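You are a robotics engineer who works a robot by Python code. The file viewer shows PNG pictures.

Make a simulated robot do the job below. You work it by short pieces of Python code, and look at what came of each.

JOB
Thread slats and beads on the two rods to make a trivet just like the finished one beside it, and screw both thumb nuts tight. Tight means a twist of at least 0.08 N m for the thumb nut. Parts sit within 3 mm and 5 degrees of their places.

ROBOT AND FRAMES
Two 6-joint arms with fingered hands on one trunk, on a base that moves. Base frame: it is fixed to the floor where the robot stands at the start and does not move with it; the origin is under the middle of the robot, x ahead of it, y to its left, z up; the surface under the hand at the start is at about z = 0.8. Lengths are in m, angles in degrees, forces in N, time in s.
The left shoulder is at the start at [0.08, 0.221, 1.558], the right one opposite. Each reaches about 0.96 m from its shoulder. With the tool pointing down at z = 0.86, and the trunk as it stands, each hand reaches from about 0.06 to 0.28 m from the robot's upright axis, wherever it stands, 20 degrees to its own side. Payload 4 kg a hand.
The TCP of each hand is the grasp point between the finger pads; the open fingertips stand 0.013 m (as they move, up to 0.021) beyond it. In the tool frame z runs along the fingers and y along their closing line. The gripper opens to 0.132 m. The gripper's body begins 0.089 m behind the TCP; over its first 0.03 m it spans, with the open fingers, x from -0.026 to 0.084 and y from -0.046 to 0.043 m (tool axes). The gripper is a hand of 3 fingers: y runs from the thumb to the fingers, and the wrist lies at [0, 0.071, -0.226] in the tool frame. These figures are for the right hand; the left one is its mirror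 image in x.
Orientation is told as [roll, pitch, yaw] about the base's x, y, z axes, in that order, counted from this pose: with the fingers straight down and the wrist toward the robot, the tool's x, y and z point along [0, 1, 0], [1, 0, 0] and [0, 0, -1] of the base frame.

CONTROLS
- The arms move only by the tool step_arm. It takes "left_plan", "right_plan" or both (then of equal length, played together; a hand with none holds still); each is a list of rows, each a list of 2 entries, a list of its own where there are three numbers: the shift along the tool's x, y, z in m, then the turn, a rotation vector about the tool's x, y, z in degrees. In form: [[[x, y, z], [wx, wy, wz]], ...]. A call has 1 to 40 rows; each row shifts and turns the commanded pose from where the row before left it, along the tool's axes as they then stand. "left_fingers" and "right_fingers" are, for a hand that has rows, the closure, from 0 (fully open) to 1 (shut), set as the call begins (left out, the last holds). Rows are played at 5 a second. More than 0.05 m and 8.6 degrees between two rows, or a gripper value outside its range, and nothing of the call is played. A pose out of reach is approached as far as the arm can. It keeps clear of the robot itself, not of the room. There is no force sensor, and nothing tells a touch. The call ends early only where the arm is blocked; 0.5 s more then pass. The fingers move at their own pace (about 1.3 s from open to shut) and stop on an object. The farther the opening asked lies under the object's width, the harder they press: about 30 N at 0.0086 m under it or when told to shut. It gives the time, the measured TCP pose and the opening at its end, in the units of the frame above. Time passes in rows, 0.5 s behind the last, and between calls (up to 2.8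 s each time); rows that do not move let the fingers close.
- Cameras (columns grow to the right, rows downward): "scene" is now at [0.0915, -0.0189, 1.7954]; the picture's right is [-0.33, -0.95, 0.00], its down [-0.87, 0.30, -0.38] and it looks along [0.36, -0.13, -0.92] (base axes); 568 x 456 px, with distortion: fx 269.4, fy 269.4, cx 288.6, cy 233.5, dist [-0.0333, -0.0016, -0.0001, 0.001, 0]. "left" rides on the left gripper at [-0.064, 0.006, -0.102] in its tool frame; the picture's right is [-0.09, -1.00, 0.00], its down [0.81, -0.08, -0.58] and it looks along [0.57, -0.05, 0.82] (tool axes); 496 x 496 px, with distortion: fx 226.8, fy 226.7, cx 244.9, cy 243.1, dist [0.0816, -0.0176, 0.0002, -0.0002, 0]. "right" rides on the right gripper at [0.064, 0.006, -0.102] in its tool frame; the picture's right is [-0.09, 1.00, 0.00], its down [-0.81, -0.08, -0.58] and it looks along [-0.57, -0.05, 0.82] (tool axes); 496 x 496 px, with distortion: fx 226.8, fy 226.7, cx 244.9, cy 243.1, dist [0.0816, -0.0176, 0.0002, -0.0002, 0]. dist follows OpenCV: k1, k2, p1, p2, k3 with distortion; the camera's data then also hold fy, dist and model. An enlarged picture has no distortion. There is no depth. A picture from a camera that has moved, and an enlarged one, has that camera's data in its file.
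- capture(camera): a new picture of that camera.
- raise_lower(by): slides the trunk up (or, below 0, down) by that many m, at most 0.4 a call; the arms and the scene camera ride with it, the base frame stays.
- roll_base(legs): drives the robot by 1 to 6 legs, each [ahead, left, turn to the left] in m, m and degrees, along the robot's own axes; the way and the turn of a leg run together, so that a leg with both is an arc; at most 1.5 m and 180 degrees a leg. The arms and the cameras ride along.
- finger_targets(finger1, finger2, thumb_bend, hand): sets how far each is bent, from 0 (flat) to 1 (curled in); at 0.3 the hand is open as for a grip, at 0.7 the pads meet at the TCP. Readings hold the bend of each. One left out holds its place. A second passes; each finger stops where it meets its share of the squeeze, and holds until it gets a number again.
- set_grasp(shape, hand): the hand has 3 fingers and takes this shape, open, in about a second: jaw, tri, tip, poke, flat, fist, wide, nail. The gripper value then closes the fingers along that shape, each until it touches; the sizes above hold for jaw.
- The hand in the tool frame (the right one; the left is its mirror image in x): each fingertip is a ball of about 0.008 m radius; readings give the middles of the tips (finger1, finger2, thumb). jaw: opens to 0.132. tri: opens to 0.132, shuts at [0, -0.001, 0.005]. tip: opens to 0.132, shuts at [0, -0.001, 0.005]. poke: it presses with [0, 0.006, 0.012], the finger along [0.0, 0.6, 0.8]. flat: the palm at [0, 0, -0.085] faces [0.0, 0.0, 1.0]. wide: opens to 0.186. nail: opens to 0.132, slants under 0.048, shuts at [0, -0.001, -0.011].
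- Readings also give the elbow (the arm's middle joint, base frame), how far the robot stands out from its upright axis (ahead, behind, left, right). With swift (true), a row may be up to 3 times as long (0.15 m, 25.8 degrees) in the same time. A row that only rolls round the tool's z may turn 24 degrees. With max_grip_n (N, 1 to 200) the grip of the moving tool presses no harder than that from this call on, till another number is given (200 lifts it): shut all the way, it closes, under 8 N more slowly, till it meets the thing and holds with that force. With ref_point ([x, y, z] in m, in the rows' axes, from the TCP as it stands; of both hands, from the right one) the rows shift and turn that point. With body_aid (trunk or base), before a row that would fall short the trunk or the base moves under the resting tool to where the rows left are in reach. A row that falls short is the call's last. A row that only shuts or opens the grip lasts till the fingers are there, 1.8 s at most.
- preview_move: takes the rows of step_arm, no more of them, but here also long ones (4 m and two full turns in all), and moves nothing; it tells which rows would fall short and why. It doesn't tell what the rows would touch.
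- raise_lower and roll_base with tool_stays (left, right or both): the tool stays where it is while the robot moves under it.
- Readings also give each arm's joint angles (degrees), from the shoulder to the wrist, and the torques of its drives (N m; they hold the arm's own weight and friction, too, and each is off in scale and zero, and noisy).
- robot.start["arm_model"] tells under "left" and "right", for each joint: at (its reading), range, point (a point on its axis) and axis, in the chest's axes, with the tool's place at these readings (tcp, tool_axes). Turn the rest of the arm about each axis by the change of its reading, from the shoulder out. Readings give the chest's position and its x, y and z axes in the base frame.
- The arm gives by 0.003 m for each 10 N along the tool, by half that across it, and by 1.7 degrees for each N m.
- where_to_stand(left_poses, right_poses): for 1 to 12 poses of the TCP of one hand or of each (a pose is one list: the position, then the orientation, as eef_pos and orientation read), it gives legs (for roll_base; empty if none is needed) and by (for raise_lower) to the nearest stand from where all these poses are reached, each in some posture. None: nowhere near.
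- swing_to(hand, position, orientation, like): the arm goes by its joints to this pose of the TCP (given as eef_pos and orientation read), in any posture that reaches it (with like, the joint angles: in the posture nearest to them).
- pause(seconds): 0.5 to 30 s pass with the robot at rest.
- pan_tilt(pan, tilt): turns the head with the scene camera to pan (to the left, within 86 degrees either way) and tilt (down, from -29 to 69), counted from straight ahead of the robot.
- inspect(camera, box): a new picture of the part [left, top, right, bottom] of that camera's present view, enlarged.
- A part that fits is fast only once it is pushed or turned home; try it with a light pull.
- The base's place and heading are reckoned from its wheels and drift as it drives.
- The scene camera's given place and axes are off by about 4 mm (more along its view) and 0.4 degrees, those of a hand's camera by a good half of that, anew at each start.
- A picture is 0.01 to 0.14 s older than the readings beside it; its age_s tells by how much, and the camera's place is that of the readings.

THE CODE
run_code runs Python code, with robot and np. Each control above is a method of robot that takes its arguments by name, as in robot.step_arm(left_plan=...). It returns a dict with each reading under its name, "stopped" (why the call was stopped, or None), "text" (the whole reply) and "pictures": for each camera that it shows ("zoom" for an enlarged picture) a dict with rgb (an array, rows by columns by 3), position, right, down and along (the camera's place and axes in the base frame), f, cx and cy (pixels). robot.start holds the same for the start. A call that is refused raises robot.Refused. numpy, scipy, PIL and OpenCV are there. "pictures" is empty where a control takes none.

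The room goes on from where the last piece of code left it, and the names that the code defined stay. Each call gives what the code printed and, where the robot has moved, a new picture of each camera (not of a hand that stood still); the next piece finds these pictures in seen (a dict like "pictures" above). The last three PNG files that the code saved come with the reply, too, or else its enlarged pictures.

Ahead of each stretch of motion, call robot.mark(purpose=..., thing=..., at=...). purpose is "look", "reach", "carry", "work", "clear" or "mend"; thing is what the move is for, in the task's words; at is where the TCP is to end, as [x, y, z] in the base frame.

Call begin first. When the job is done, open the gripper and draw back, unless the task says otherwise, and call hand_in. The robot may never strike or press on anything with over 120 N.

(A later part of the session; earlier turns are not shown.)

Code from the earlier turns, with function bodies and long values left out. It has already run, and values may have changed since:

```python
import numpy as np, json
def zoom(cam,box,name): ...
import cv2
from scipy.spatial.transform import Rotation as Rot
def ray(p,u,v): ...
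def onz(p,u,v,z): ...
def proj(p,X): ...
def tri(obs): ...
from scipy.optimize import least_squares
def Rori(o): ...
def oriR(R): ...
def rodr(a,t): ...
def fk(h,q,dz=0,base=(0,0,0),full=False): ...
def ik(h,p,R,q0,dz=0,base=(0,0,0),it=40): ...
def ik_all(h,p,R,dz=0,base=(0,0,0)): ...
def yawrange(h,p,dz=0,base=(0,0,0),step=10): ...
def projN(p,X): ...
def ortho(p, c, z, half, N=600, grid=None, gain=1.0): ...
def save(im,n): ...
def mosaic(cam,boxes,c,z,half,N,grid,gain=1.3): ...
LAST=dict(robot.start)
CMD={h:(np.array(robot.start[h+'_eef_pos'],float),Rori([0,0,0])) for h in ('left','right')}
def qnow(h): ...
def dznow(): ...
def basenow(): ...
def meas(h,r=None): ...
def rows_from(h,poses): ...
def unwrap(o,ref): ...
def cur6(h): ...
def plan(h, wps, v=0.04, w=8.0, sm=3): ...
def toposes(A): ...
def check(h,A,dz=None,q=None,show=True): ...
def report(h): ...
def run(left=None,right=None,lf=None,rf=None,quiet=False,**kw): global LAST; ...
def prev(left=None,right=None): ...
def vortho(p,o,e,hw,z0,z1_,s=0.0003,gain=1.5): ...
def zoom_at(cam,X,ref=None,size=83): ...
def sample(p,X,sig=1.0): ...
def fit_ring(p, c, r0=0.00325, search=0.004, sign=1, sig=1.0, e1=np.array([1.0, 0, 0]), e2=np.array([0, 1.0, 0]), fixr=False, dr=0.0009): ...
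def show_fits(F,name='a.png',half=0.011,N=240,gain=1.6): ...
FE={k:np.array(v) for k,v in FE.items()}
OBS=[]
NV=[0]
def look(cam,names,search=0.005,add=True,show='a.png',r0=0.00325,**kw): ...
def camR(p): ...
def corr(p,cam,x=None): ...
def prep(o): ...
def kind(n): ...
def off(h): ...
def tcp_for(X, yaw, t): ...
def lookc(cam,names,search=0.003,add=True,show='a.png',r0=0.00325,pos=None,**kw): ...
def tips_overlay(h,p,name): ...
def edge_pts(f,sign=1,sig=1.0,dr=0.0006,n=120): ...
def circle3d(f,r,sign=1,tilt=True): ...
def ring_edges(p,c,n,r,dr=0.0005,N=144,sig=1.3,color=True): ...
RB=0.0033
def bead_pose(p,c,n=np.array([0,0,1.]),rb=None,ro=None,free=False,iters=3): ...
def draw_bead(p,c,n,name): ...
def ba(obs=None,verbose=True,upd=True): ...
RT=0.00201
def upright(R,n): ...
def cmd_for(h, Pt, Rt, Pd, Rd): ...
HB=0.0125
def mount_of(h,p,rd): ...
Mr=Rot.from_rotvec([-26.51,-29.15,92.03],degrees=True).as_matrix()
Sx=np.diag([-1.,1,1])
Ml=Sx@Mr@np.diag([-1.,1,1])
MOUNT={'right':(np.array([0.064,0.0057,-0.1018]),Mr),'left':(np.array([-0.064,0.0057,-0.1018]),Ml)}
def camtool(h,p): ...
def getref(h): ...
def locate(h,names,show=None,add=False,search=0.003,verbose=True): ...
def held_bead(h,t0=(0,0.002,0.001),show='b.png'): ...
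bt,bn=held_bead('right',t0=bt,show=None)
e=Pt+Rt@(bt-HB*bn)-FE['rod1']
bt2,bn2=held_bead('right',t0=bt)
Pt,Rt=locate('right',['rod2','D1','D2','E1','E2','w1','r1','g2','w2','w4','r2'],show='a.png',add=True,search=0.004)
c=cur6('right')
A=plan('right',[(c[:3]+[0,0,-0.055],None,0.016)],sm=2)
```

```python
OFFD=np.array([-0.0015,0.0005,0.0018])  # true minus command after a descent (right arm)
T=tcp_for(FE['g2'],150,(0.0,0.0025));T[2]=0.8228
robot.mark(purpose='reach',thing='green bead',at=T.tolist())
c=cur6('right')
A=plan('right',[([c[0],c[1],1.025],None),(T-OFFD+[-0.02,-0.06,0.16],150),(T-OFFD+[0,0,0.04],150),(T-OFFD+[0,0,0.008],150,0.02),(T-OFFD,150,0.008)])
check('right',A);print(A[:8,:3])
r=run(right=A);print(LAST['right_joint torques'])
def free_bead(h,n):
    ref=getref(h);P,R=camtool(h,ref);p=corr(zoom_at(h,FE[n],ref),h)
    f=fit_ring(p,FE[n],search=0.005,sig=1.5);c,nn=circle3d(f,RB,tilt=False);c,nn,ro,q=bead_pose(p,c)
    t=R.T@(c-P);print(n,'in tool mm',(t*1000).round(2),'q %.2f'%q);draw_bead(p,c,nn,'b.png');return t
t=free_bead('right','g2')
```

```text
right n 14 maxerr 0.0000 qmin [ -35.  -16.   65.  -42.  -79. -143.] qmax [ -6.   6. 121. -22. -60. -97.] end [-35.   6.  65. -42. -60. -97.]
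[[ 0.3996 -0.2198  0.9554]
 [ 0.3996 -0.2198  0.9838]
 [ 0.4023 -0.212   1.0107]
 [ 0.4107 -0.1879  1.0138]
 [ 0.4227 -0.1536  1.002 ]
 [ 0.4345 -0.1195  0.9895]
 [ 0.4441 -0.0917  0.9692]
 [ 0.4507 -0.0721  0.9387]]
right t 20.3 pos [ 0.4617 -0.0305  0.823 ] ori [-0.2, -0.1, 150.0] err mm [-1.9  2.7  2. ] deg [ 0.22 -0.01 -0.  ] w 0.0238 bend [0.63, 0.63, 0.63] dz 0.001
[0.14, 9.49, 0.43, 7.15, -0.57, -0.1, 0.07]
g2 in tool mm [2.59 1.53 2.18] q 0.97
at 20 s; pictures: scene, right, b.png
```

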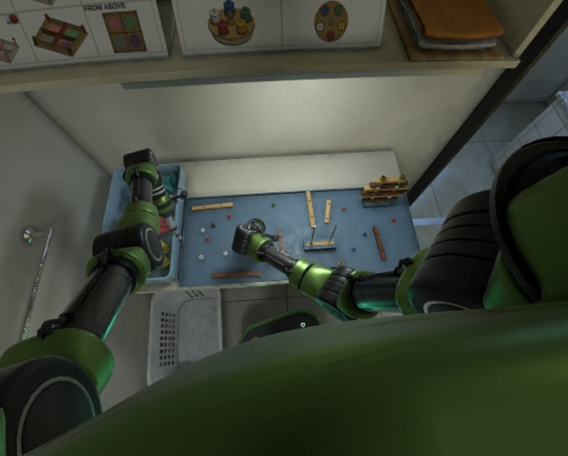

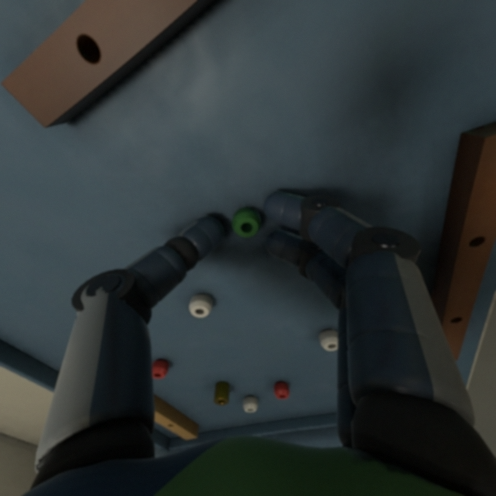

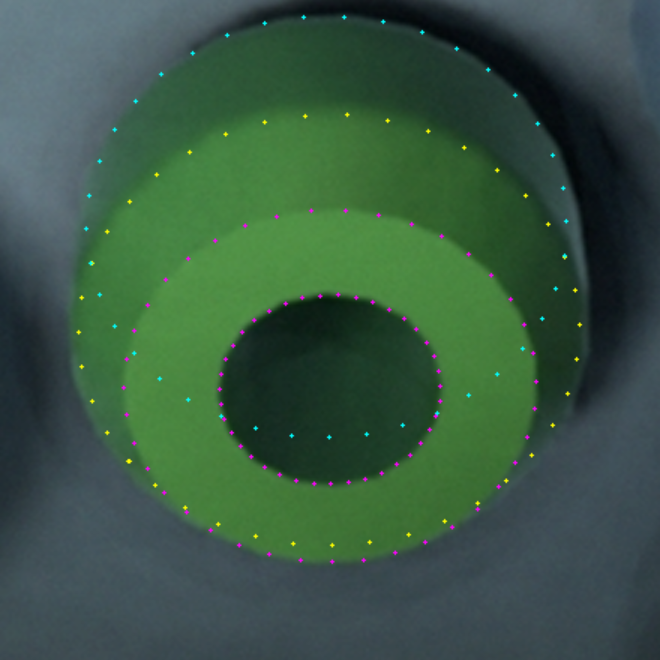

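```python
c=cur6('right');R=CMD['right'][1]
d=R@(t-np.array([0.0003,0.0028,0.0017]))
r=run(right=plan('right',[(c[:3]+d,None,0.004)],sm=1))
t=free_bead('right','g2')
r=run(right=np.array([cur6('right')]),rf=1.0,max_grip_n=6)
print(LAST['right_fingertips'],LAST['right_joint torques'])
bt,bn=held_bead('right')
```

```text
right t 21.0 pos [ 0.4626 -0.0334  0.8231] ori [-0.3, -0.1, 150.0] err mm [-1.   2.4  2.6] deg [ 0.31 -0.06 -0.  ] w 0.0233 bend [0.63, 0.63, 0.63] dz 0.001
g2 in tool mm [0.18 3.1  1.91] q 0.96
right t 21.9 pos [ 0.4631 -0.0343  0.8235] ori [-0.2, -0.1, 150.0] err mm [-0.5  1.5  3. ] deg [ 0.22 -0.01 -0.  ] w 0.0076 bend [0.68, 0.68, 0.68] dz 0.001
[[0.0117, 0.012, 0.0048], [-0.011, 0.0121, 0.0045], [0.0002, -0.0135, 0.0038]] [-0.64, 7.9, -0.02, 6.59, 0.02, -0.14, -0.01]
bead top in tool mm [0.75 2.67 1.81] lean(tool x,y) deg [-1.   0.4] sd z 0.05 q 0.95
at 22 s; pictures: scene, right, b.png
```

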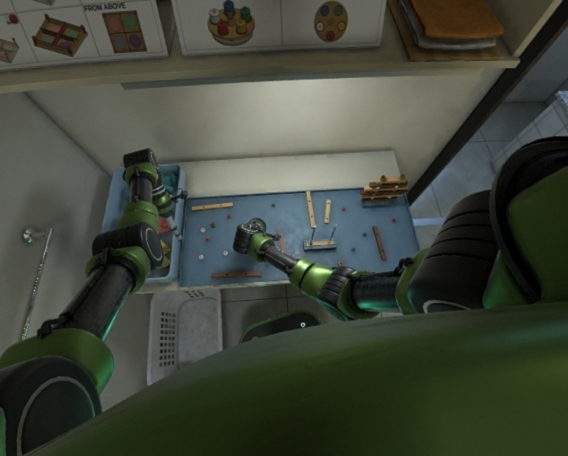

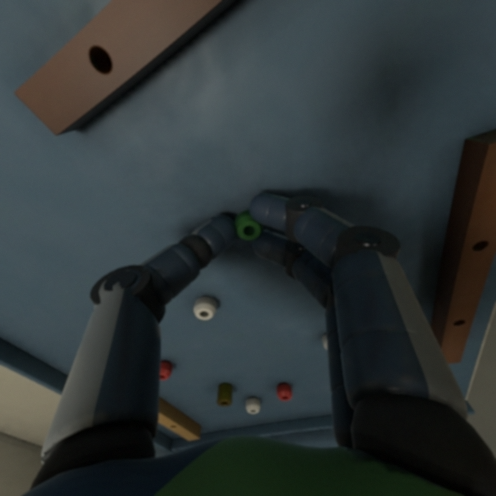

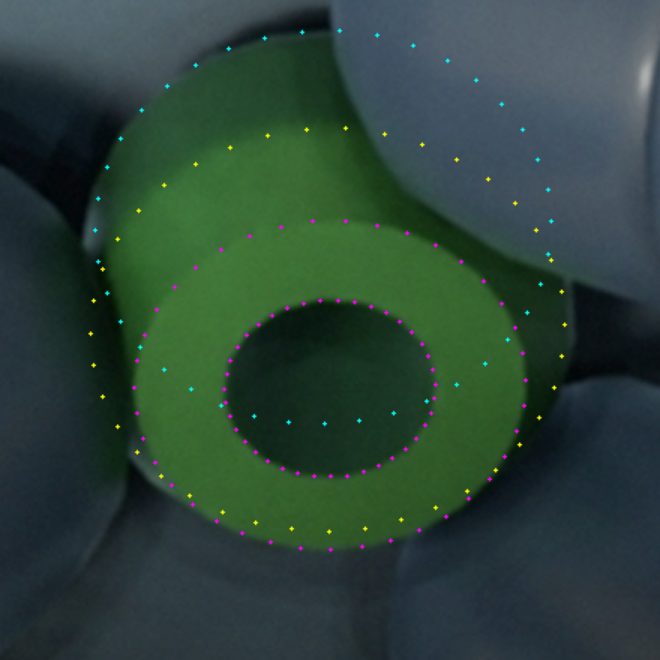

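```python
BOX=[((-0.022,0.022),(-0.035,0.035),(-0.012,0.0145)),((-0.026,0.026),(-0.065,0.065),(-0.089,-0.012)),((-0.035,0.088),(-0.05,0.06),(-0.13,-0.085)),((-0.05,0.05),(-0.04,0.125),(-0.28,-0.13))]
def obst():
    O={}
    for n in('rod1','rod2'):O[n]=np.array([[FE[n][0],FE[n][1],z] for z in np.linspace(0.83,FE[n][2],30)])
    c=np.array([0.4855,-0.5495]);e=np.array([-0.252,-0.968])
    O['model']=np.array([[*(c+s*e),z] for z,L in((0.83,0.066),(0.865,0.07),(0.89,0.083),(0.915,0.091),(0.94,0.083),(0.965,0.07),(0.99,0.052),(1.007,0.042)) for s in np.linspace(-L,L,15)])
    return O
def clear(h,A,extra=None,skip=0):
    A=np.vstack([cur6(h),A]);t=np.linspace(0,len(A)-1,4*len(A));D=np.stack([np.interp(t,np.arange(len(A)),A[:,i]) for i in range(6)],1)
    O=obst();out={}
    for n,X in O.items():
        ds=[]
        for a in D:
            Y=(X-a[:3])@Rori(a[3:])
            if h=='left':Y=Y*[-1,1,1]
            d=min(np.linalg.norm(np.maximum(0,np.maximum(np.array(b)[:,0]-Y,Y-np.array(b)[:,1])),axis=1).min() for b in BOX+(extra or []));ds.append(d)
        ds=np.array(ds)-(0.003 if n!='model' else 0.008);out[n]=np.round(ds[::4]*1000).astype(int).tolist()
    for n in out:
        if min(out[n])<40:print(' clearance',n,out[n])
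def over_rod(h,rod,bt,bn,yaw,gap,offd):
    Rd=upright(Rori([0,0,yaw]),bn);Pd=FE[rod]+[0,0,gap]-Rd@(bt-HB*bn)
    return Pd-offd,unwrap(oriR(Rd),yaw)
p,o=over_rod('right','rod2',bt,np.array([0,0,-1.]),150,0.004,OFFD)
robot.mark(purpose='carry',thing='green bead',at=[p[0],p[1],0.95])
c=cur6('right')
A=plan('right',[(c[:3]+[0,0,0.025],None,0.012),([0.45,-0.09,1.0],150),([0.425,-0.17,1.04],150),(p+[0,0,0.022],o,0.03),(p,o,0.01)])
check('right',A);clear('right',A)
r=run(right=A)
FEATS=['rod1','rod2','D1','D2','E1','E2','r3','w1','r1','g3','C1','C2','b1','w2']
Pt,Rt=locate('right',[f for f in FEATS if f!='rod2'],show='a.png',add=True)
bt,bn=held_bead('right',t0=bt)
e=Pt+Rt@(bt-HB*bn)-FE['rod2']
print('bottom minus rod mm',(e*1000).round(2),'lean',np.degrees((Rt@bn)[:2]).round(1))
```

```text
right n 17 maxerr 0.0000 qmin [ -34.  -21.   66.  -42.  -81. -156.] qmax [  7.   6. 127. -15. -60. -98.] end [   7.  -21.  125.  -16.  -67. -156.]
 clearance rod1 [101, 101, 101, 99, 91, 80, 74, 82, 93, 66, 40, 24, 23, 23, 34, 42, 43, 42]
 clearance rod2 [169, 169, 169, 167, 159, 147, 138, 136, 133, 127, 104, 76, 50, 28, 20, 14, 7, 1]
right t 25.7 pos [ 0.3803 -0.287   1.0159] ori [-0.3, -0.2, 150.0] err mm [-1.   0.3  1.4] deg [ 0.36  0.02 -0.  ] w 0.0075 bend [0.68, 0.68, 0.68] dz 0.000
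true-cmd mm [-1.91  0.76  1.77] deg [ 0.21  0.03 -0.06] W [-0.3 -0.   0.5] cost 2.3 used ['D1', 'D2', 'E1', 'E2', 'r3', 'w1', 'r1', 'g3', 'C1', 'b1', 'w2'] bad ['rod1', 'C2']
bead top in tool mm [0.56 3.09 1.8 ] lean(tool x,y) deg [-1.   2.6] sd z 0.03 q 0.87
bottom minus rod mm [-0.31  0.22  4.  ] lean [-1.7  1.9]
at 26 s; pictures: scene, right, a.png, b.png
```

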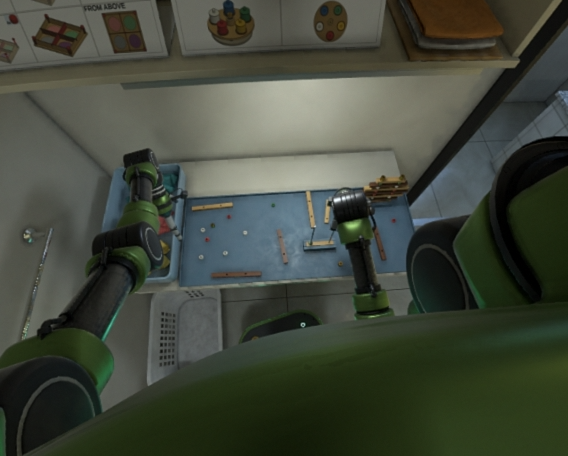

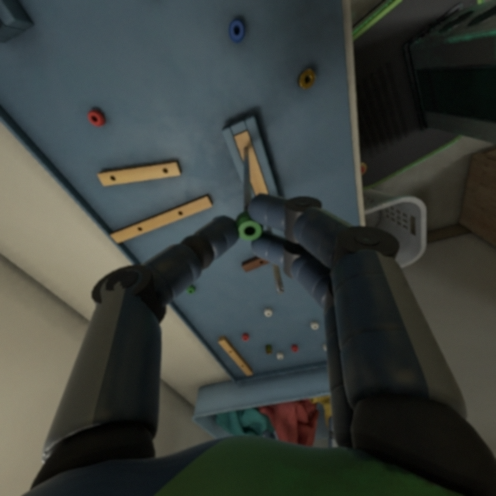

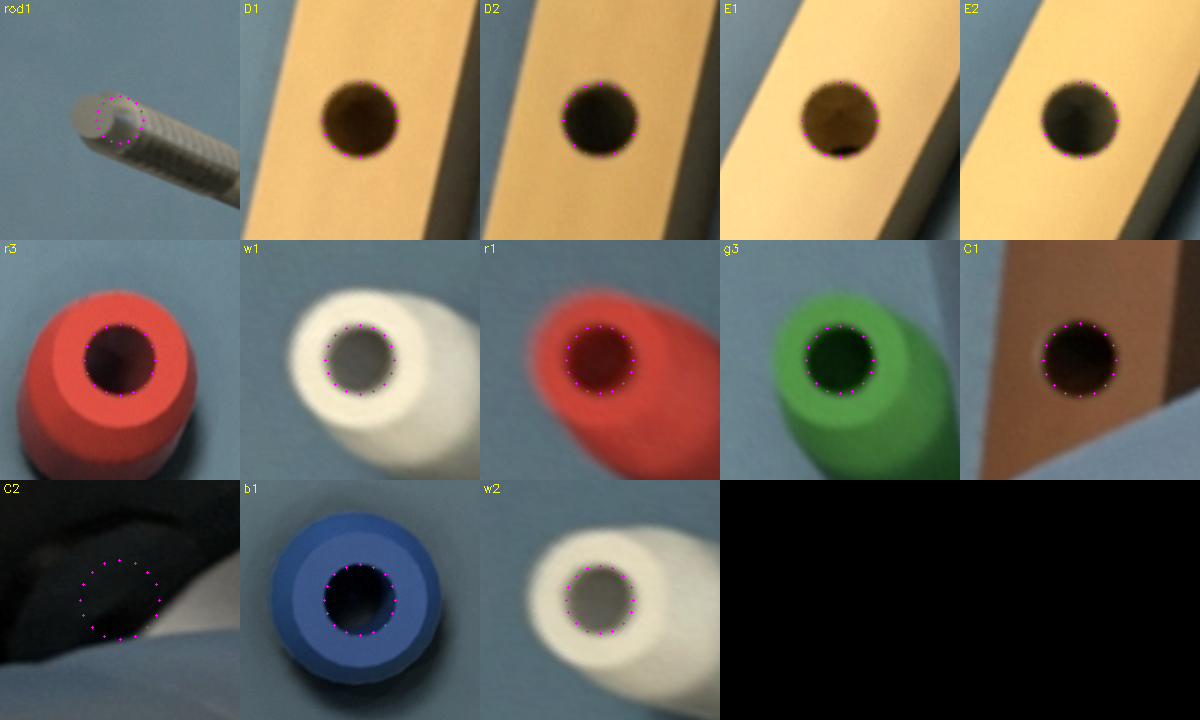

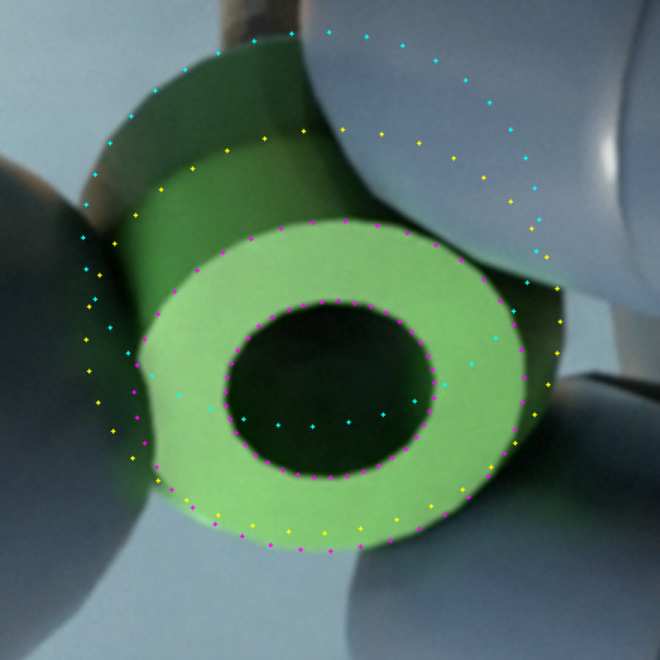

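```python
def truecam(h,p,Pt,Rt):
    pc=corr(p.get('raw',p),h);P,R=camtool(h,pc);Q=Rt@R.T;Rc=Q@camR(pc)
    q=dict(pc);q.update(position=Pt+Q@(pc['position']-P),right=Rc[:,0],down=Rc[:,1],along=Rc[:,2]);return q
def show_rod(h,n,Pt,Rt,name=None):
    p=truecam(h,zoom_at(h,FE[n],getref(h)),Pt,Rt)
    im=ortho(p,FE[n],FE[n][2],0.006,300,None,1.8)
    for t in np.linspace(0,6.283,24):cv2.circle(im,(int(150+RT/0.012*300*np.cos(t)),int(150+RT/0.012*300*np.sin(t))),1,(255,0,255),-1)
    if name:save(im,name)
    return im
show_rod('right','rod1',Pt,Rt,'c.png')
def thread_rows(h,rod,Pt,Rt,bt,bn,depth):
    Rd=upright(Rt,bn);Pd=FE[rod]+[0,0,0.0015]-Rd@(bt-HB*bn)
    p,o=cmd_for(h,Pt,Rt,Pd,Rd)
    return plan(h,[(p,o,0.002),(p+[0,0,-0.008],o,0.004),(p+[0,0,-depth],o,0.018)],w=2,sm=2)
A=thread_rows('right','rod2',Pt,Rt,bt,bn,0.02);print(A)
```

```text
[[  0.3815  -0.2875   1.0137  -0.2408  -0.7108 150.0051]
 [  0.3819  -0.2879   1.0121  -0.6993  -2.0638 150.015 ]
 [  0.382   -0.288    1.0093  -0.8301  -2.4499 150.0177]
 [  0.382   -0.288    1.0061  -0.8301  -2.4499 150.0177]
 [  0.382   -0.288    0.9989  -0.8301  -2.4499 150.0177]
 [  0.382   -0.288    0.9919  -0.8301  -2.4499 150.0177]]
at 26 s; pictures: c.png
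```

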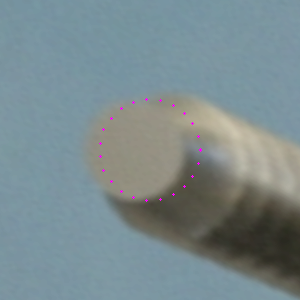

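```python
def enter(h,rod,Pt,Rt,bt,bn,adj=(0,0,0),depth=0.0095):
    Rd=upright(Rt,bn);Pd=FE[rod]+adj+[0,0,0.0015]-Rd@(bt-HB*bn)
    p,o=cmd_for(h,Pt,Rt,Pd,Rd)
    A=plan(h,[(p,o,0.002),(p+[0,0,-0.0015-depth],o,0.004)],w=2,sm=2)
    r=run(**{h:A});print(LAST[h+'_joint torques'])
    ref=getref(h);P,R=camtool(h,ref);p=corr(zoom_at(h,P+R@bt,ref),h);draw_bead(p,P+R@bt,R@bn,'b.png')
enter('right','rod2',Pt,Rt,bt,bn,adj=np.array([0,0.0003,0]))
```

```text
right t 27.4 pos [ 0.3804 -0.2863  1.0017] ori [-0.9, -2.3, 149.9] err mm [-1.6  1.4  0.8] deg [-0.01 -0.16 -0.12] w 0.0075 bend [0.68, 0.68, 0.68] dz 0.000
[-0.61, 2.76, -0.36, 8.22, -0.12, 0.32, -0.01]
at 27 s; pictures: scene, right, b.png
```

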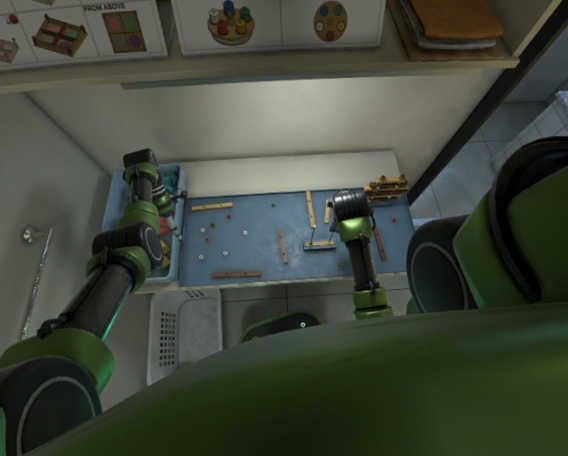

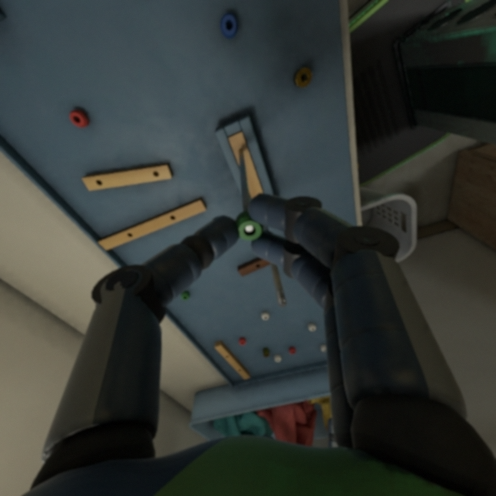

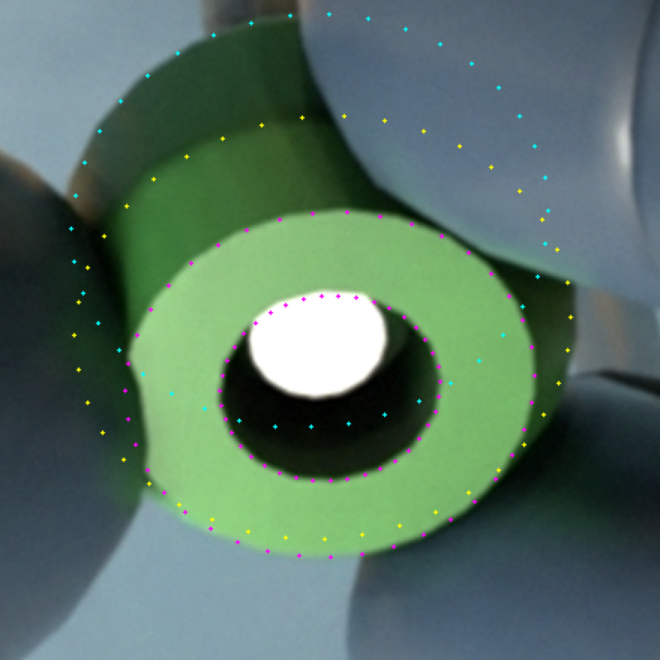

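```python
def slat_pose(n):
    a,b=FE[n+'1'],FE[n+'2'];return (a+b)/2,np.degrees(np.arctan2(*(b-a)[1::-1]))
def slide_release(h,thing,z=0.955,f=0.82):
    c=cur6(h)
    r=run(**{h:plan(h,[([c[0],c[1],z],None,0.018)],sm=2)},quiet=True)
    robot.mark(purpose='clear',thing=thing,at=[c[0],c[1],1.03])
    r=run(**{h:np.array([cur6(h)]),h[0]+'f':f})
slide_release('right','green bead',f=0.8)
z1=zoom('right',[180,110,330,260],'c.png')
cC,hd=slat_pose('C');yaw=(hd+90)%180;print(cC,hd,yaw)
T=tcp_for(cC,yaw,(0,-0.0005));T[2]=0.8225
robot.mark(purpose='reach',thing='dark slat',at=T.tolist())
c=cur6('right')
A=plan('right',[([c[0],c[1],1.04],None),([0.435,-0.17,1.035],120),([T[0]+0.01,T[1]+0.005,0.94],yaw+8),(T-OFFD+[0,0,0.045],yaw),(T-OFFD+[0,0,0.025],yaw,0.015)])
Q,E=check('right',A);clear('right',A);print(A[:8,:3])
```

```text
right t 30.1 pos [ 0.3803 -0.2858  0.9573] ori [-0.8, -2.3, 150.0] err mm [-1.7  1.9  2.3] deg [-0.1  -0.11 -0.02] w 0.026 bend [0.62, 0.62, 0.62] dz 0.000
[ 0.428  -0.1153  0.8203] 173.64567954900565 83.64567954900565
right n 15 maxerr 0.0000 qmin [ -27.  -20.   71.  -41. -107. -157.] qmax [  9.   6. 126. -13. -61. -56.] end [-26.   6.  71. -33. -99. -56.]
 clearance rod1 [38, 38, 38, 37, 28, 23, 21, 28, 35, 35, 32, 37, 39, 39, 38, 38]
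 clearance rod2 [-3, -3, -3, 6, 20, 36, 59, 79, 85, 87, 96, 106, 109, 109, 108, 108]
[[ 0.382  -0.2877  0.9652]
 [ 0.382  -0.2877  0.9939]
 [ 0.3845 -0.2823  1.0257]
 [ 0.3934 -0.2626  1.0384]
 [ 0.4069 -0.2326  1.0377]
 [ 0.4205 -0.2021  1.0364]
 [ 0.4312 -0.175   1.0293]
 [ 0.4358 -0.1545  1.0104]]
at 30 s; pictures: scene, right, c.png
```

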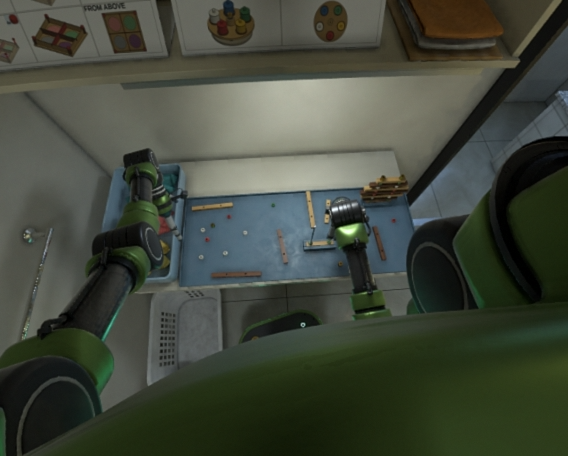

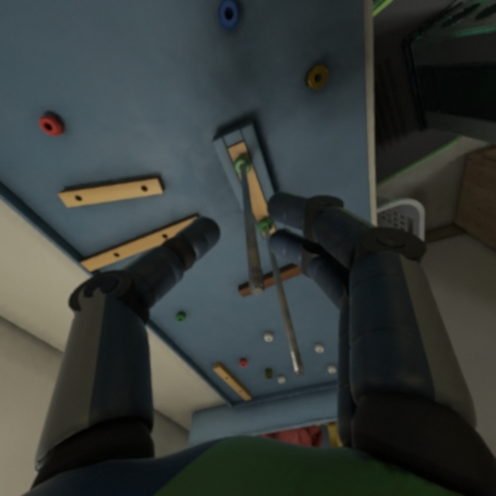

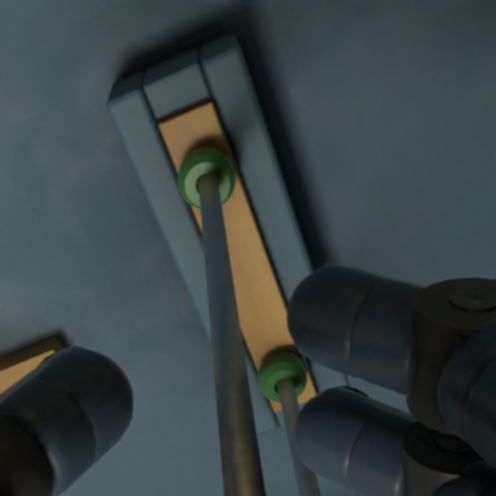

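```python
r=run(right=A)
PITCH=0.07
def slat_level(h,t0=(0,0,0.002),search=0.005,show='a.png',nup=None):
    # both holes, slat taken as level in the world (or normal nup in tool axes); depth from the hole pitch
    ref=getref(h);P,R=camtool(h,ref);F=[]
    for s in(1,-1):
        X=P+R@(np.array(t0)+[s*PITCH/2,0,0]);p=corr(zoom_at(h,X,ref),h)
        F.append(fit_ring(p,X,r0=0.0035,search=search,sig=1.2))
    o=ref['position'];n=np.array([0,0,1.]) if nup is None else R@nup
    D=[(f['c']-o)/-((f['c']-o)@n) for f in F];k=PITCH/np.linalg.norm(D[0]-D[1]);H=[R.T@(o+k*d-P) for d in D]
    rr=[f['r']*np.linalg.norm(k*d)/np.linalg.norm(f['c']-o) for f,d in zip(F,D)]
    print('holes in tool mm',(H[0]*1000).round(2),(H[1]*1000).round(2),'ang %.2f'%np.degrees(np.arctan2(H[0][1]-H[1][1],H[0][0]-H[1][0])),'r',(np.array(rr)*1000).round(3),'res',[round(f['res'],2) for f in F])
    if show:show_fits(F,show,half=0.012,N=400)
    return np.array(H),F
H,F=slat_level('right',(0,0,0.027))
```

```text
right t 33.5 pos [ 0.4286 -0.1147  0.8493] ori [0.1, 0.1, 83.5] err mm [-1.   0.6  3.6] deg [-0.09  0.11 -0.15] w 0.0266 bend [0.62, 0.62, 0.62] dz -0.000
holes in tool mm [35.31 -1.85 27.63] [-34.69  -1.6   27.46] ang -0.21 r [3.622 3.567] res [0.03, 0.03]
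at 34 s; pictures: scene, right, a.png
```

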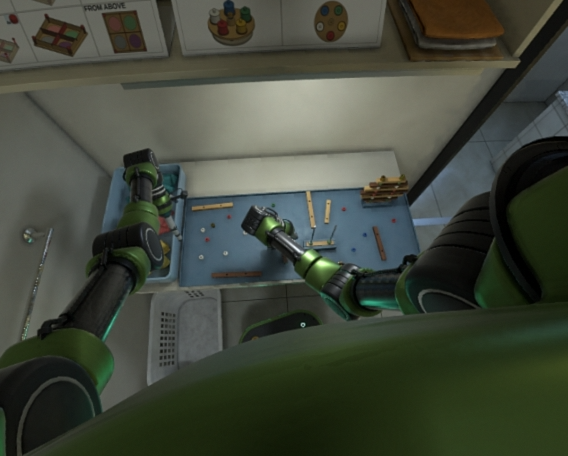

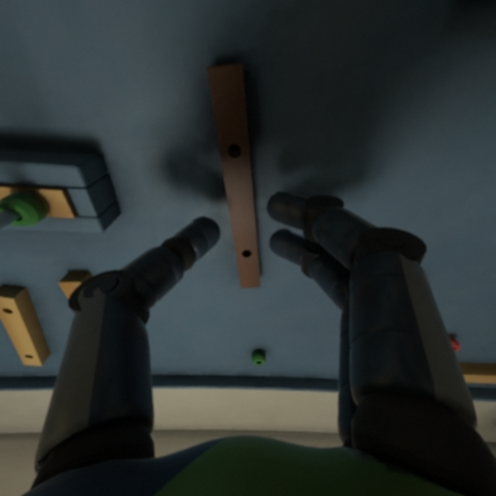

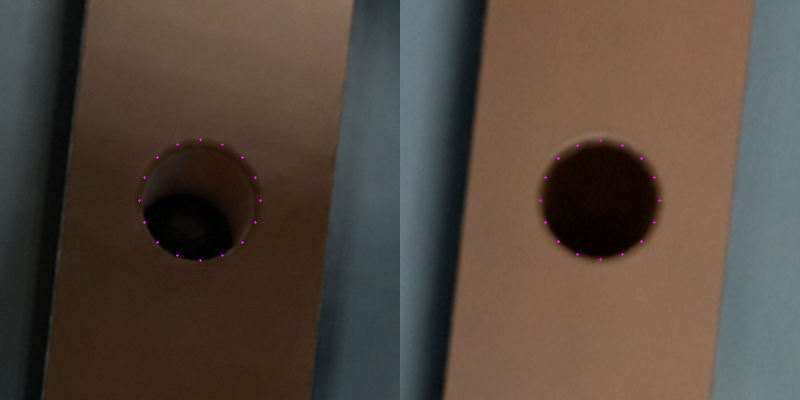

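```python
def down_to(h,t,want,dyaw=0.,v=0.012):
    c=cur6(h);R=CMD[h][1];p=c[:3]+R@(np.array(t)-np.array(want));o=c[3:]+[0,0,dyaw]
    hz=c[2]-p[2]
    return plan(h,[(p+[0,0,min(0.008,0.4*hz)],o,v),(p,o,0.005)],sm=2)
ang=np.degrees(np.arctan2(H[0][1]-H[1][1],H[0][0]-H[1][0]))
r=run(right=down_to('right',H.mean(0),(0,-0.0003,0.0026),-ang));print(LAST['right_joint torques'])
H,F=slat_level('right',show=None)
r=run(right=np.array([cur6('right')]),rf=1.0,max_grip_n=12)
print(LAST['right_fingertips'],LAST['right_joint torques'])
H0,F0=slat_level('right')
z1=zoom('right',[150,100,340,290],'b.png')
```

```text
right t 34.9 pos [ 0.4279 -0.1147  0.8221] ori [0.1, 0.2, 83.5] err mm [-1.2  2.   1.3] deg [-0.19  0.12 -0.35] w 0.0266 bend [0.62, 0.62, 0.62] dz -0.000
[0.14, 9.43, 0.12, 6.62, -0.36, -0.33, -0.01]
holes in tool mm [35.02 -0.83  2.25] [-34.97  -0.6    2.  ] ang -0.19 r [3.592 3.55 ] res [0.06, 0.03]
right t 36.2 pos [ 0.4279 -0.1149  0.8221] ori [0.1, 0.2, 83.5] err mm [-1.2  1.8  1.3] deg [-0.19  0.12 -0.35] w 0.0117 bend [0.67, 0.67, 0.66] dz -0.000
[[0.0115, 0.0133, 0.0058], [-0.0117, 0.0124, 0.0051], [0.0, -0.0152, 0.003]] [0.58, 8.29, -0.36, 6.5, -0.11, -0.33, -0.03]
holes in tool mm [35.   -0.5   1.86] [-35.    -0.33   1.6 ] ang -0.14 r [3.591 3.547] res [0.06, 0.06]
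at 36 s; pictures: scene, right, a.png, b.png
```

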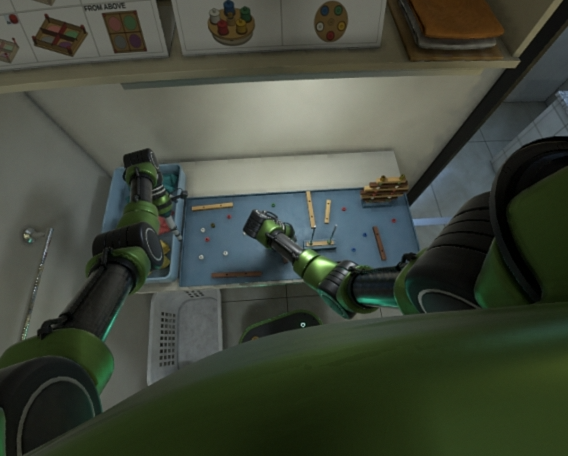

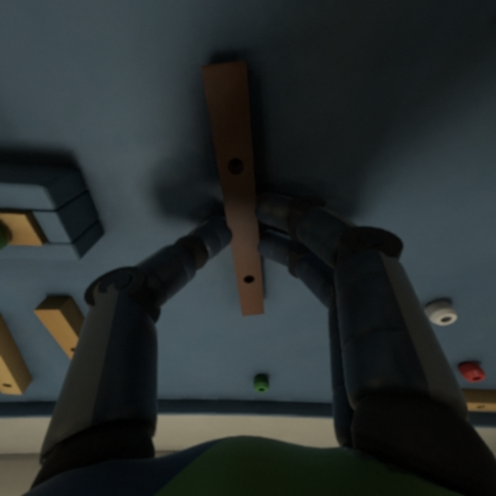

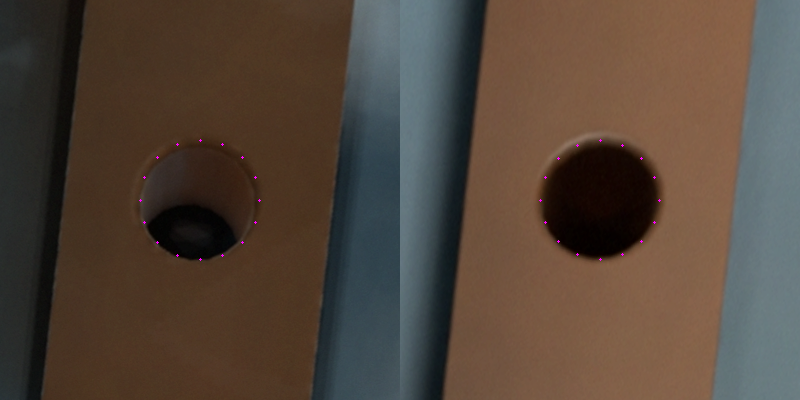

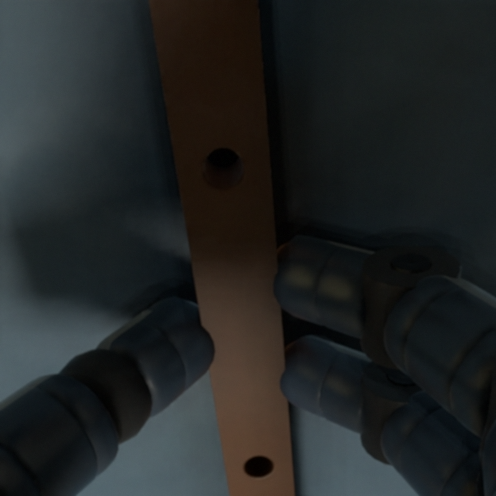

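```python
HS=0.0125
def rod_frame():
    a,b=FE['rod1'],FE['rod2'];return (a+b)/2,np.degrees(np.arctan2(*(b-a)[1::-1]))
def slat_target(H,nup,gap,h='right',flip=False):
    # tool pose that puts the hole bottoms gap above the rod tips; tool +x hole goes on rod2 (yaw about 165)
    ex=H[0]-H[1];ex/=np.linalg.norm(ex);n=nup-ex*(ex@nup);n/=np.linalg.norm(n)
    Ex=FE['rod2']-FE['rod1'];Ex[2]=0;Ex/=np.linalg.norm(Ex);Ex=-Ex if flip else Ex;Z=np.array([0,0,1.])
    Rd=np.c_[Ex,np.cross(Z,Ex),Z]@np.c_[ex,np.cross(n,ex),n].T
    return rod_frame()[0]+[0,0,gap]-Rd@(H.mean(0)-HS*n),Rd
nup=np.array([0,0,-1.])
Pd,Rd=slat_target(H0,nup,0.005);o=unwrap(oriR(Rd),165);p=Pd-OFFD;print(p,o)
SL=lambda L:[((-L/2,L/2),(-0.009,0.009),(0,0.016))]
c=cur6('right')
A=plan('right',[(c[:3]+[0,0,0.02],None,0.012),([0.428,-0.118,0.98],120),([0.418,-0.15,1.04],140),(p+[0,0,0.022],o,0.03),(p,o,0.01)])
Q,E=check('right',A);clear('right',A,SL(0.14))
B=np.vstack([A,A[-1]+[0,0,-0.04,0,0,0],A[-1]+[0,0,-0.075,0,0,0]]);check('right',B)
prev(right=B)
```

```text
[ 0.3871 -0.2526  1.0154] [  0.2081   0.0005 165.2403]
right n 17 maxerr 0.0000 qmin [ -28.  -21.   65.  -40.  -99. -168.] qmax [  3.   7. 128.  -8. -65. -54.] end [   3.  -21.  125.   -9.  -65. -167.]
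 clearance rod1 [37, 37, 37, 35, 34, 35, 37, 44, 48, 36, 23, 21, 22, 21, 19, 13, 6, 0]
 clearance rod2 [106, 106, 106, 105, 104, 104, 95, 94, 100, 99, 80, 59, 36, 21, 19, 14, 6, 0]
right n 19 maxerr 0.0000 qmin [ -28.  -22.   65.  -40.  -99. -168.] qmax [  3.   7. 128.  -8. -52. -54.] end [   3.  -22.  113.  -10.  -52. -165.]
every row is in reach
right fingertips at the last pose, as now bent (base frame): [[0.37, -0.26, 0.937], [0.376, -0.236, 0.937], [0.4, -0.255, 0.938]]
at 36 s; pictures: scene
```

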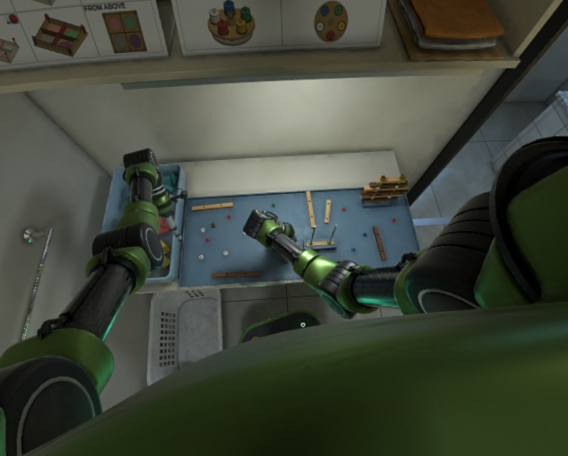

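```python
robot.mark(purpose='carry',thing='dark slat',at=[p[0],p[1],0.945])
A=plan('right',[(c[:3]+[0,0,0.02],None,0.012),([0.428,-0.118,0.98],120),([0.418,-0.15,1.04],140),(p+[0,0,0.022],o,0.03),(p+[0,0,0.001],o,0.01)])
r=run(right=A);print(LAST['right_fingertips'])
FEATS=['D1','D2','E1','E2','r3','w1','r1','g3','b1','w2','r2']
Pt,Rt=locate('right',FEATS,show='c.png',add=True)
H1,F1=slat_level('right',H0.mean(0),search=0.002)
z1=zoom('right',[150,100,340,290],'b.png')
```

```text
right t 40.0 pos [ 0.387  -0.2514  1.0186] ori [0.1, -0.2, 165.1] err mm [-0.1  1.2  2.2] deg [ 0.16  0.17 -0.14] w 0.0112 bend [0.67, 0.67, 0.66] dz 0.000
[[0.0115, 0.0133, 0.0058], [-0.0117, 0.0124, 0.0051], [0.0, -0.0152, 0.003]]
true-cmd mm [-0.86  0.7   1.53] deg [ 0.21  0.25 -0.14] W [-0.1 -0.2 -0.1] cost 0.3 used ['D1', 'D2', 'E1', 'E2', 'r3', 'w1', 'r1', 'w2', 'r2'] bad ['g3']
holes in tool mm [34.97 -0.47  2.38] [-35.03  -0.25   2.26] ang -0.18 r [3.759 3.554] res [0.03, 0.05]
at 40 s; pictures: scene, right, c.png, a.png, b.png
```

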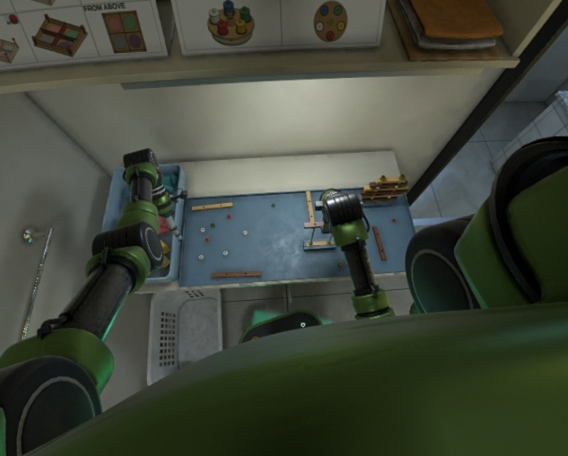

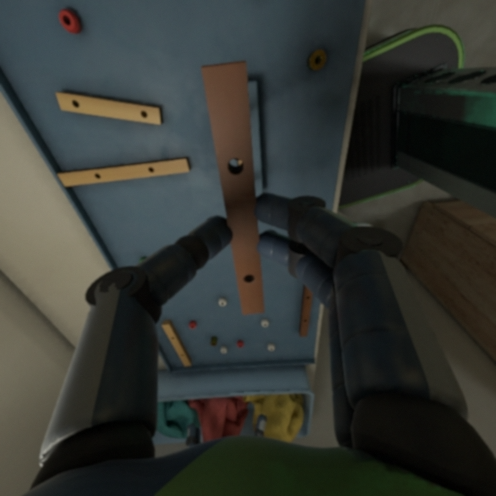

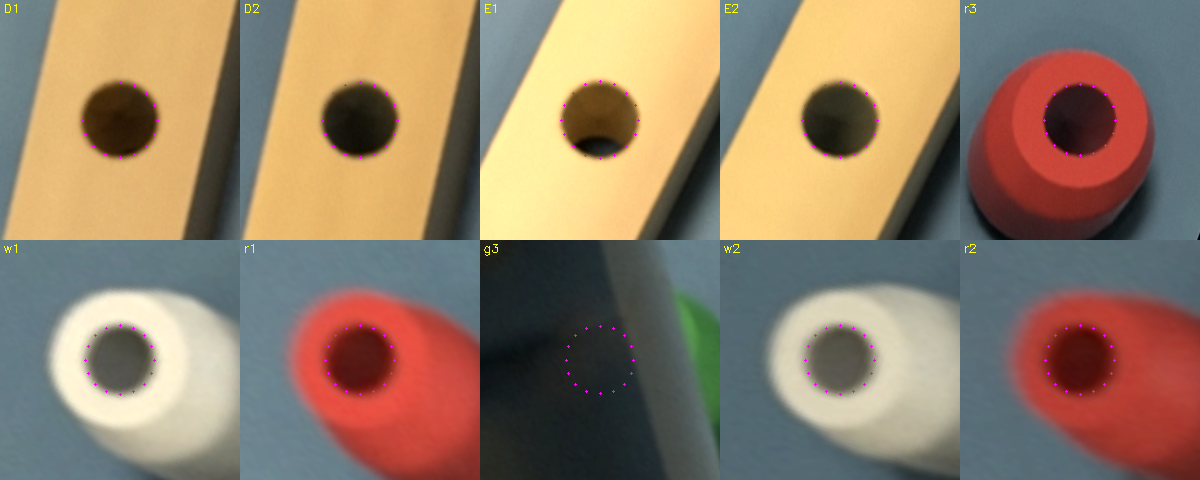

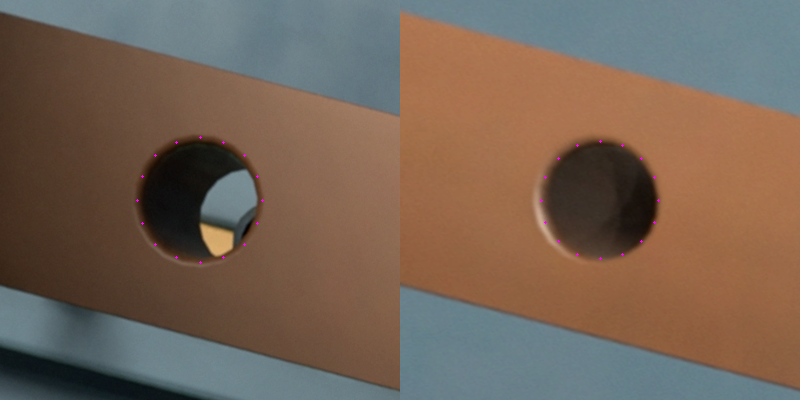

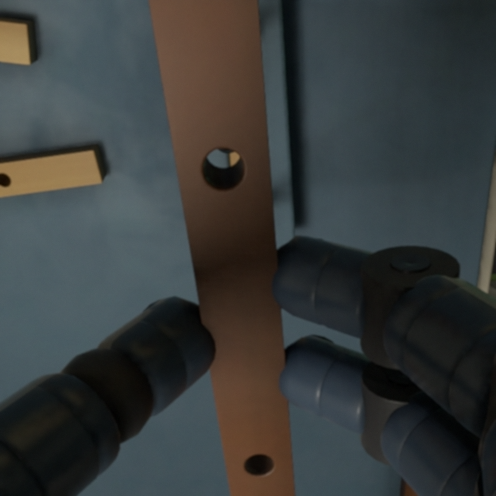

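```python
def slat_report(h,H,nup,Pt,Rt,F,name='a.png',flip=False):
    rods=('rod1','rod2') if flip else ('rod2','rod1');T=[]
    for Hh,rod,f in zip(H,rods,F):
        e=Pt+Rt@(Hh-HS*nup)-FE[rod];print(rod,'hole bottom minus tip mm',(e*1000).round(2))
        p=truecam(h,f['p'],Pt,Rt);c=Pt+Rt@Hh;half=0.0075;N=500
        im=ortho(p,c,c[2],half,N,None,2.0);o=p['position']
        for C,r,col in((c,0.0038,(255,0,255)),(Pt+Rt@(Hh-HS*nup),0.0033,(0,255,255)),(FE[rod],RT,(255,255,0)),(FE[rod]-[0,0,0.001],0.003,(255,128,0))):
            for t in np.linspace(0,6.283,36):
                X=C+r*np.array([np.cos(t),np.sin(t),0]);X=o+(X-o)*(c[2]-o[2])/(X[2]-o[2])
                cv2.circle(im,(int((c[1]+half-X[1])/(2*half)*N),int((c[0]+half-X[0])/(2*half)*N)),1,col,-1)
        T.append(im)
    save(np.hstack(T),name)
H=(H0+H1)/2
slat_report('right',H,nup,Pt,Rt,F1)
```

```text
rod2 hole bottom minus tip mm [0.48 0.28 5.38]
rod1 hole bottom minus tip mm [0.61 0.19 5.48]
at 40 s; pictures: a.png
```

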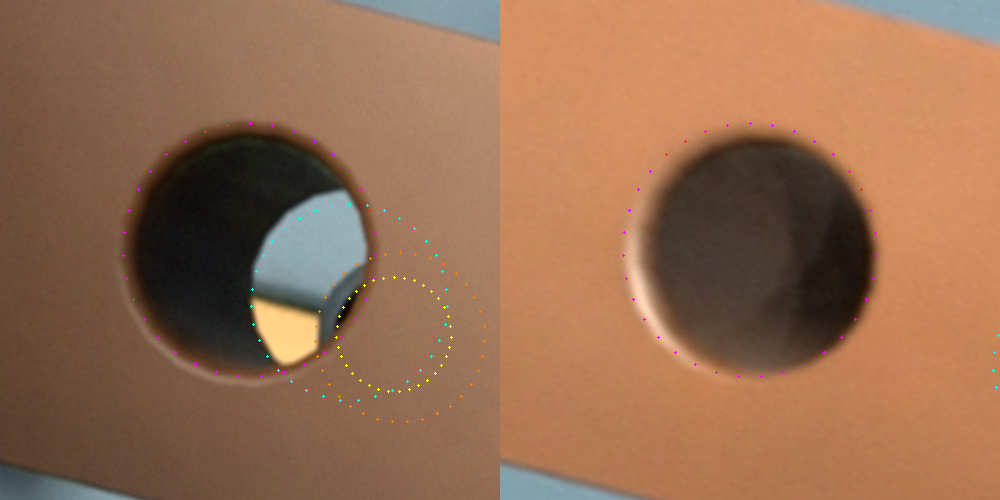

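```python
nup=np.array([0,0.028,-1.]);nup/=np.linalg.norm(nup)
def enter_slat(h,H,nup,Pt,Rt,adj=(0,0,0),depth=0.0095,flip=False):
    Pd,Rd=slat_target(H,nup,0.0015,flip=flip);p,o=cmd_for(h,Pt,Rt,Pd+adj,Rd)
    A=plan(h,[(p,o,0.002),(p+[0,0,-0.0015-depth],o,0.004)],w=2,sm=2)
    r=run(**{h:A});print(LAST[h+'_joint torques'])
    ref=getref(h);P,R=camtool(h,ref);T=[]
    for Hh in H:
        c=P+R@Hh;p=corr(zoom_at(h,c,ref),h);im=ortho(p,c,c[2],0.0075,400,None,2.0)
        for t in np.linspace(0,6.283,36):cv2.circle(im,(int(200+0.0038/0.015*400*np.cos(t)),int(200+0.0038/0.015*400*np.sin(t))),1,(255,0,255),-1)
        T.append(im)
    save(np.hstack(T),'a.png')
enter_slat('right',H,nup,Pt,Rt)
```

```text
right t 41.9 pos [ 0.3855 -0.2513  1.0035] ori [0.5, -1.5, 165.1] err mm [-1.   1.6  2. ] deg [-0.15  0.24 -0.25] w 0.0112 bend [0.67, 0.67, 0.66] dz 0.000
[-0.49, 4.38, 0.12, 7.98, -0.09, 0.35, -0.04]
at 42 s; pictures: scene, right, a.png
```

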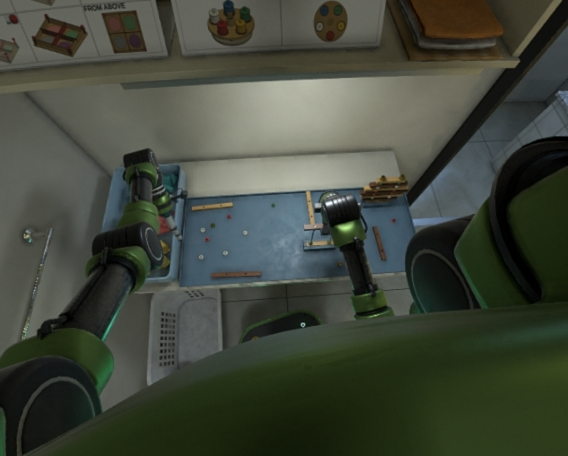

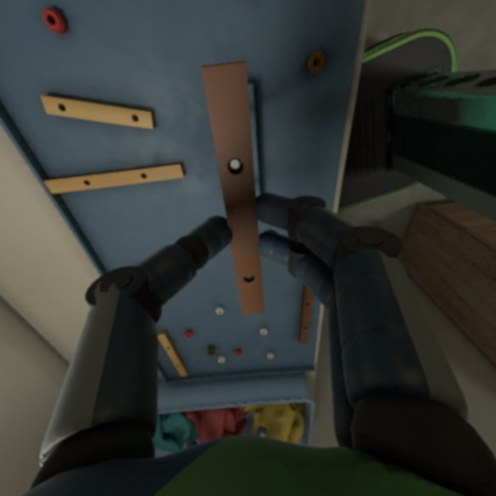

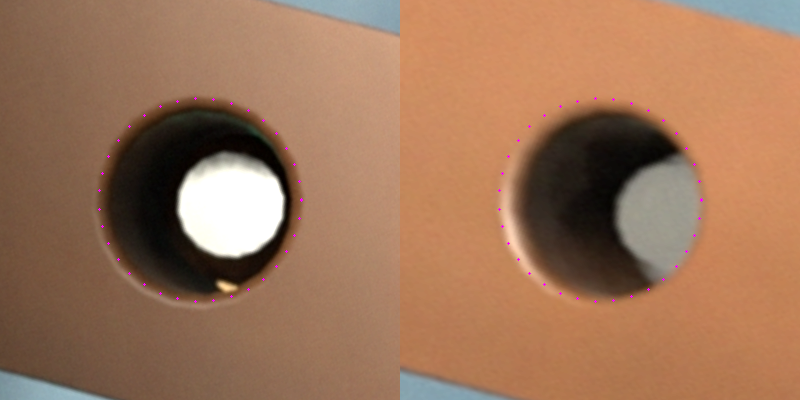

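```python
slide_release('right','dark slat',z=0.932,f=0.82)
z1=zoom('right',[140,40,360,260],'b.png')
z2=zoom('scene',[280,205,370,277],'c.png')
```

```text
right t 44.5 pos [ 0.3847 -0.2525  0.9339] ori [0.5, -1.5, 165.1] err mm [-1.8  0.4  1.9] deg [-0.15  0.24 -0.25] w 0.0223 bend [0.62, 0.63, 0.63] dz 0.000
at 45 s; pictures: scene, right, b.png, c.png
```

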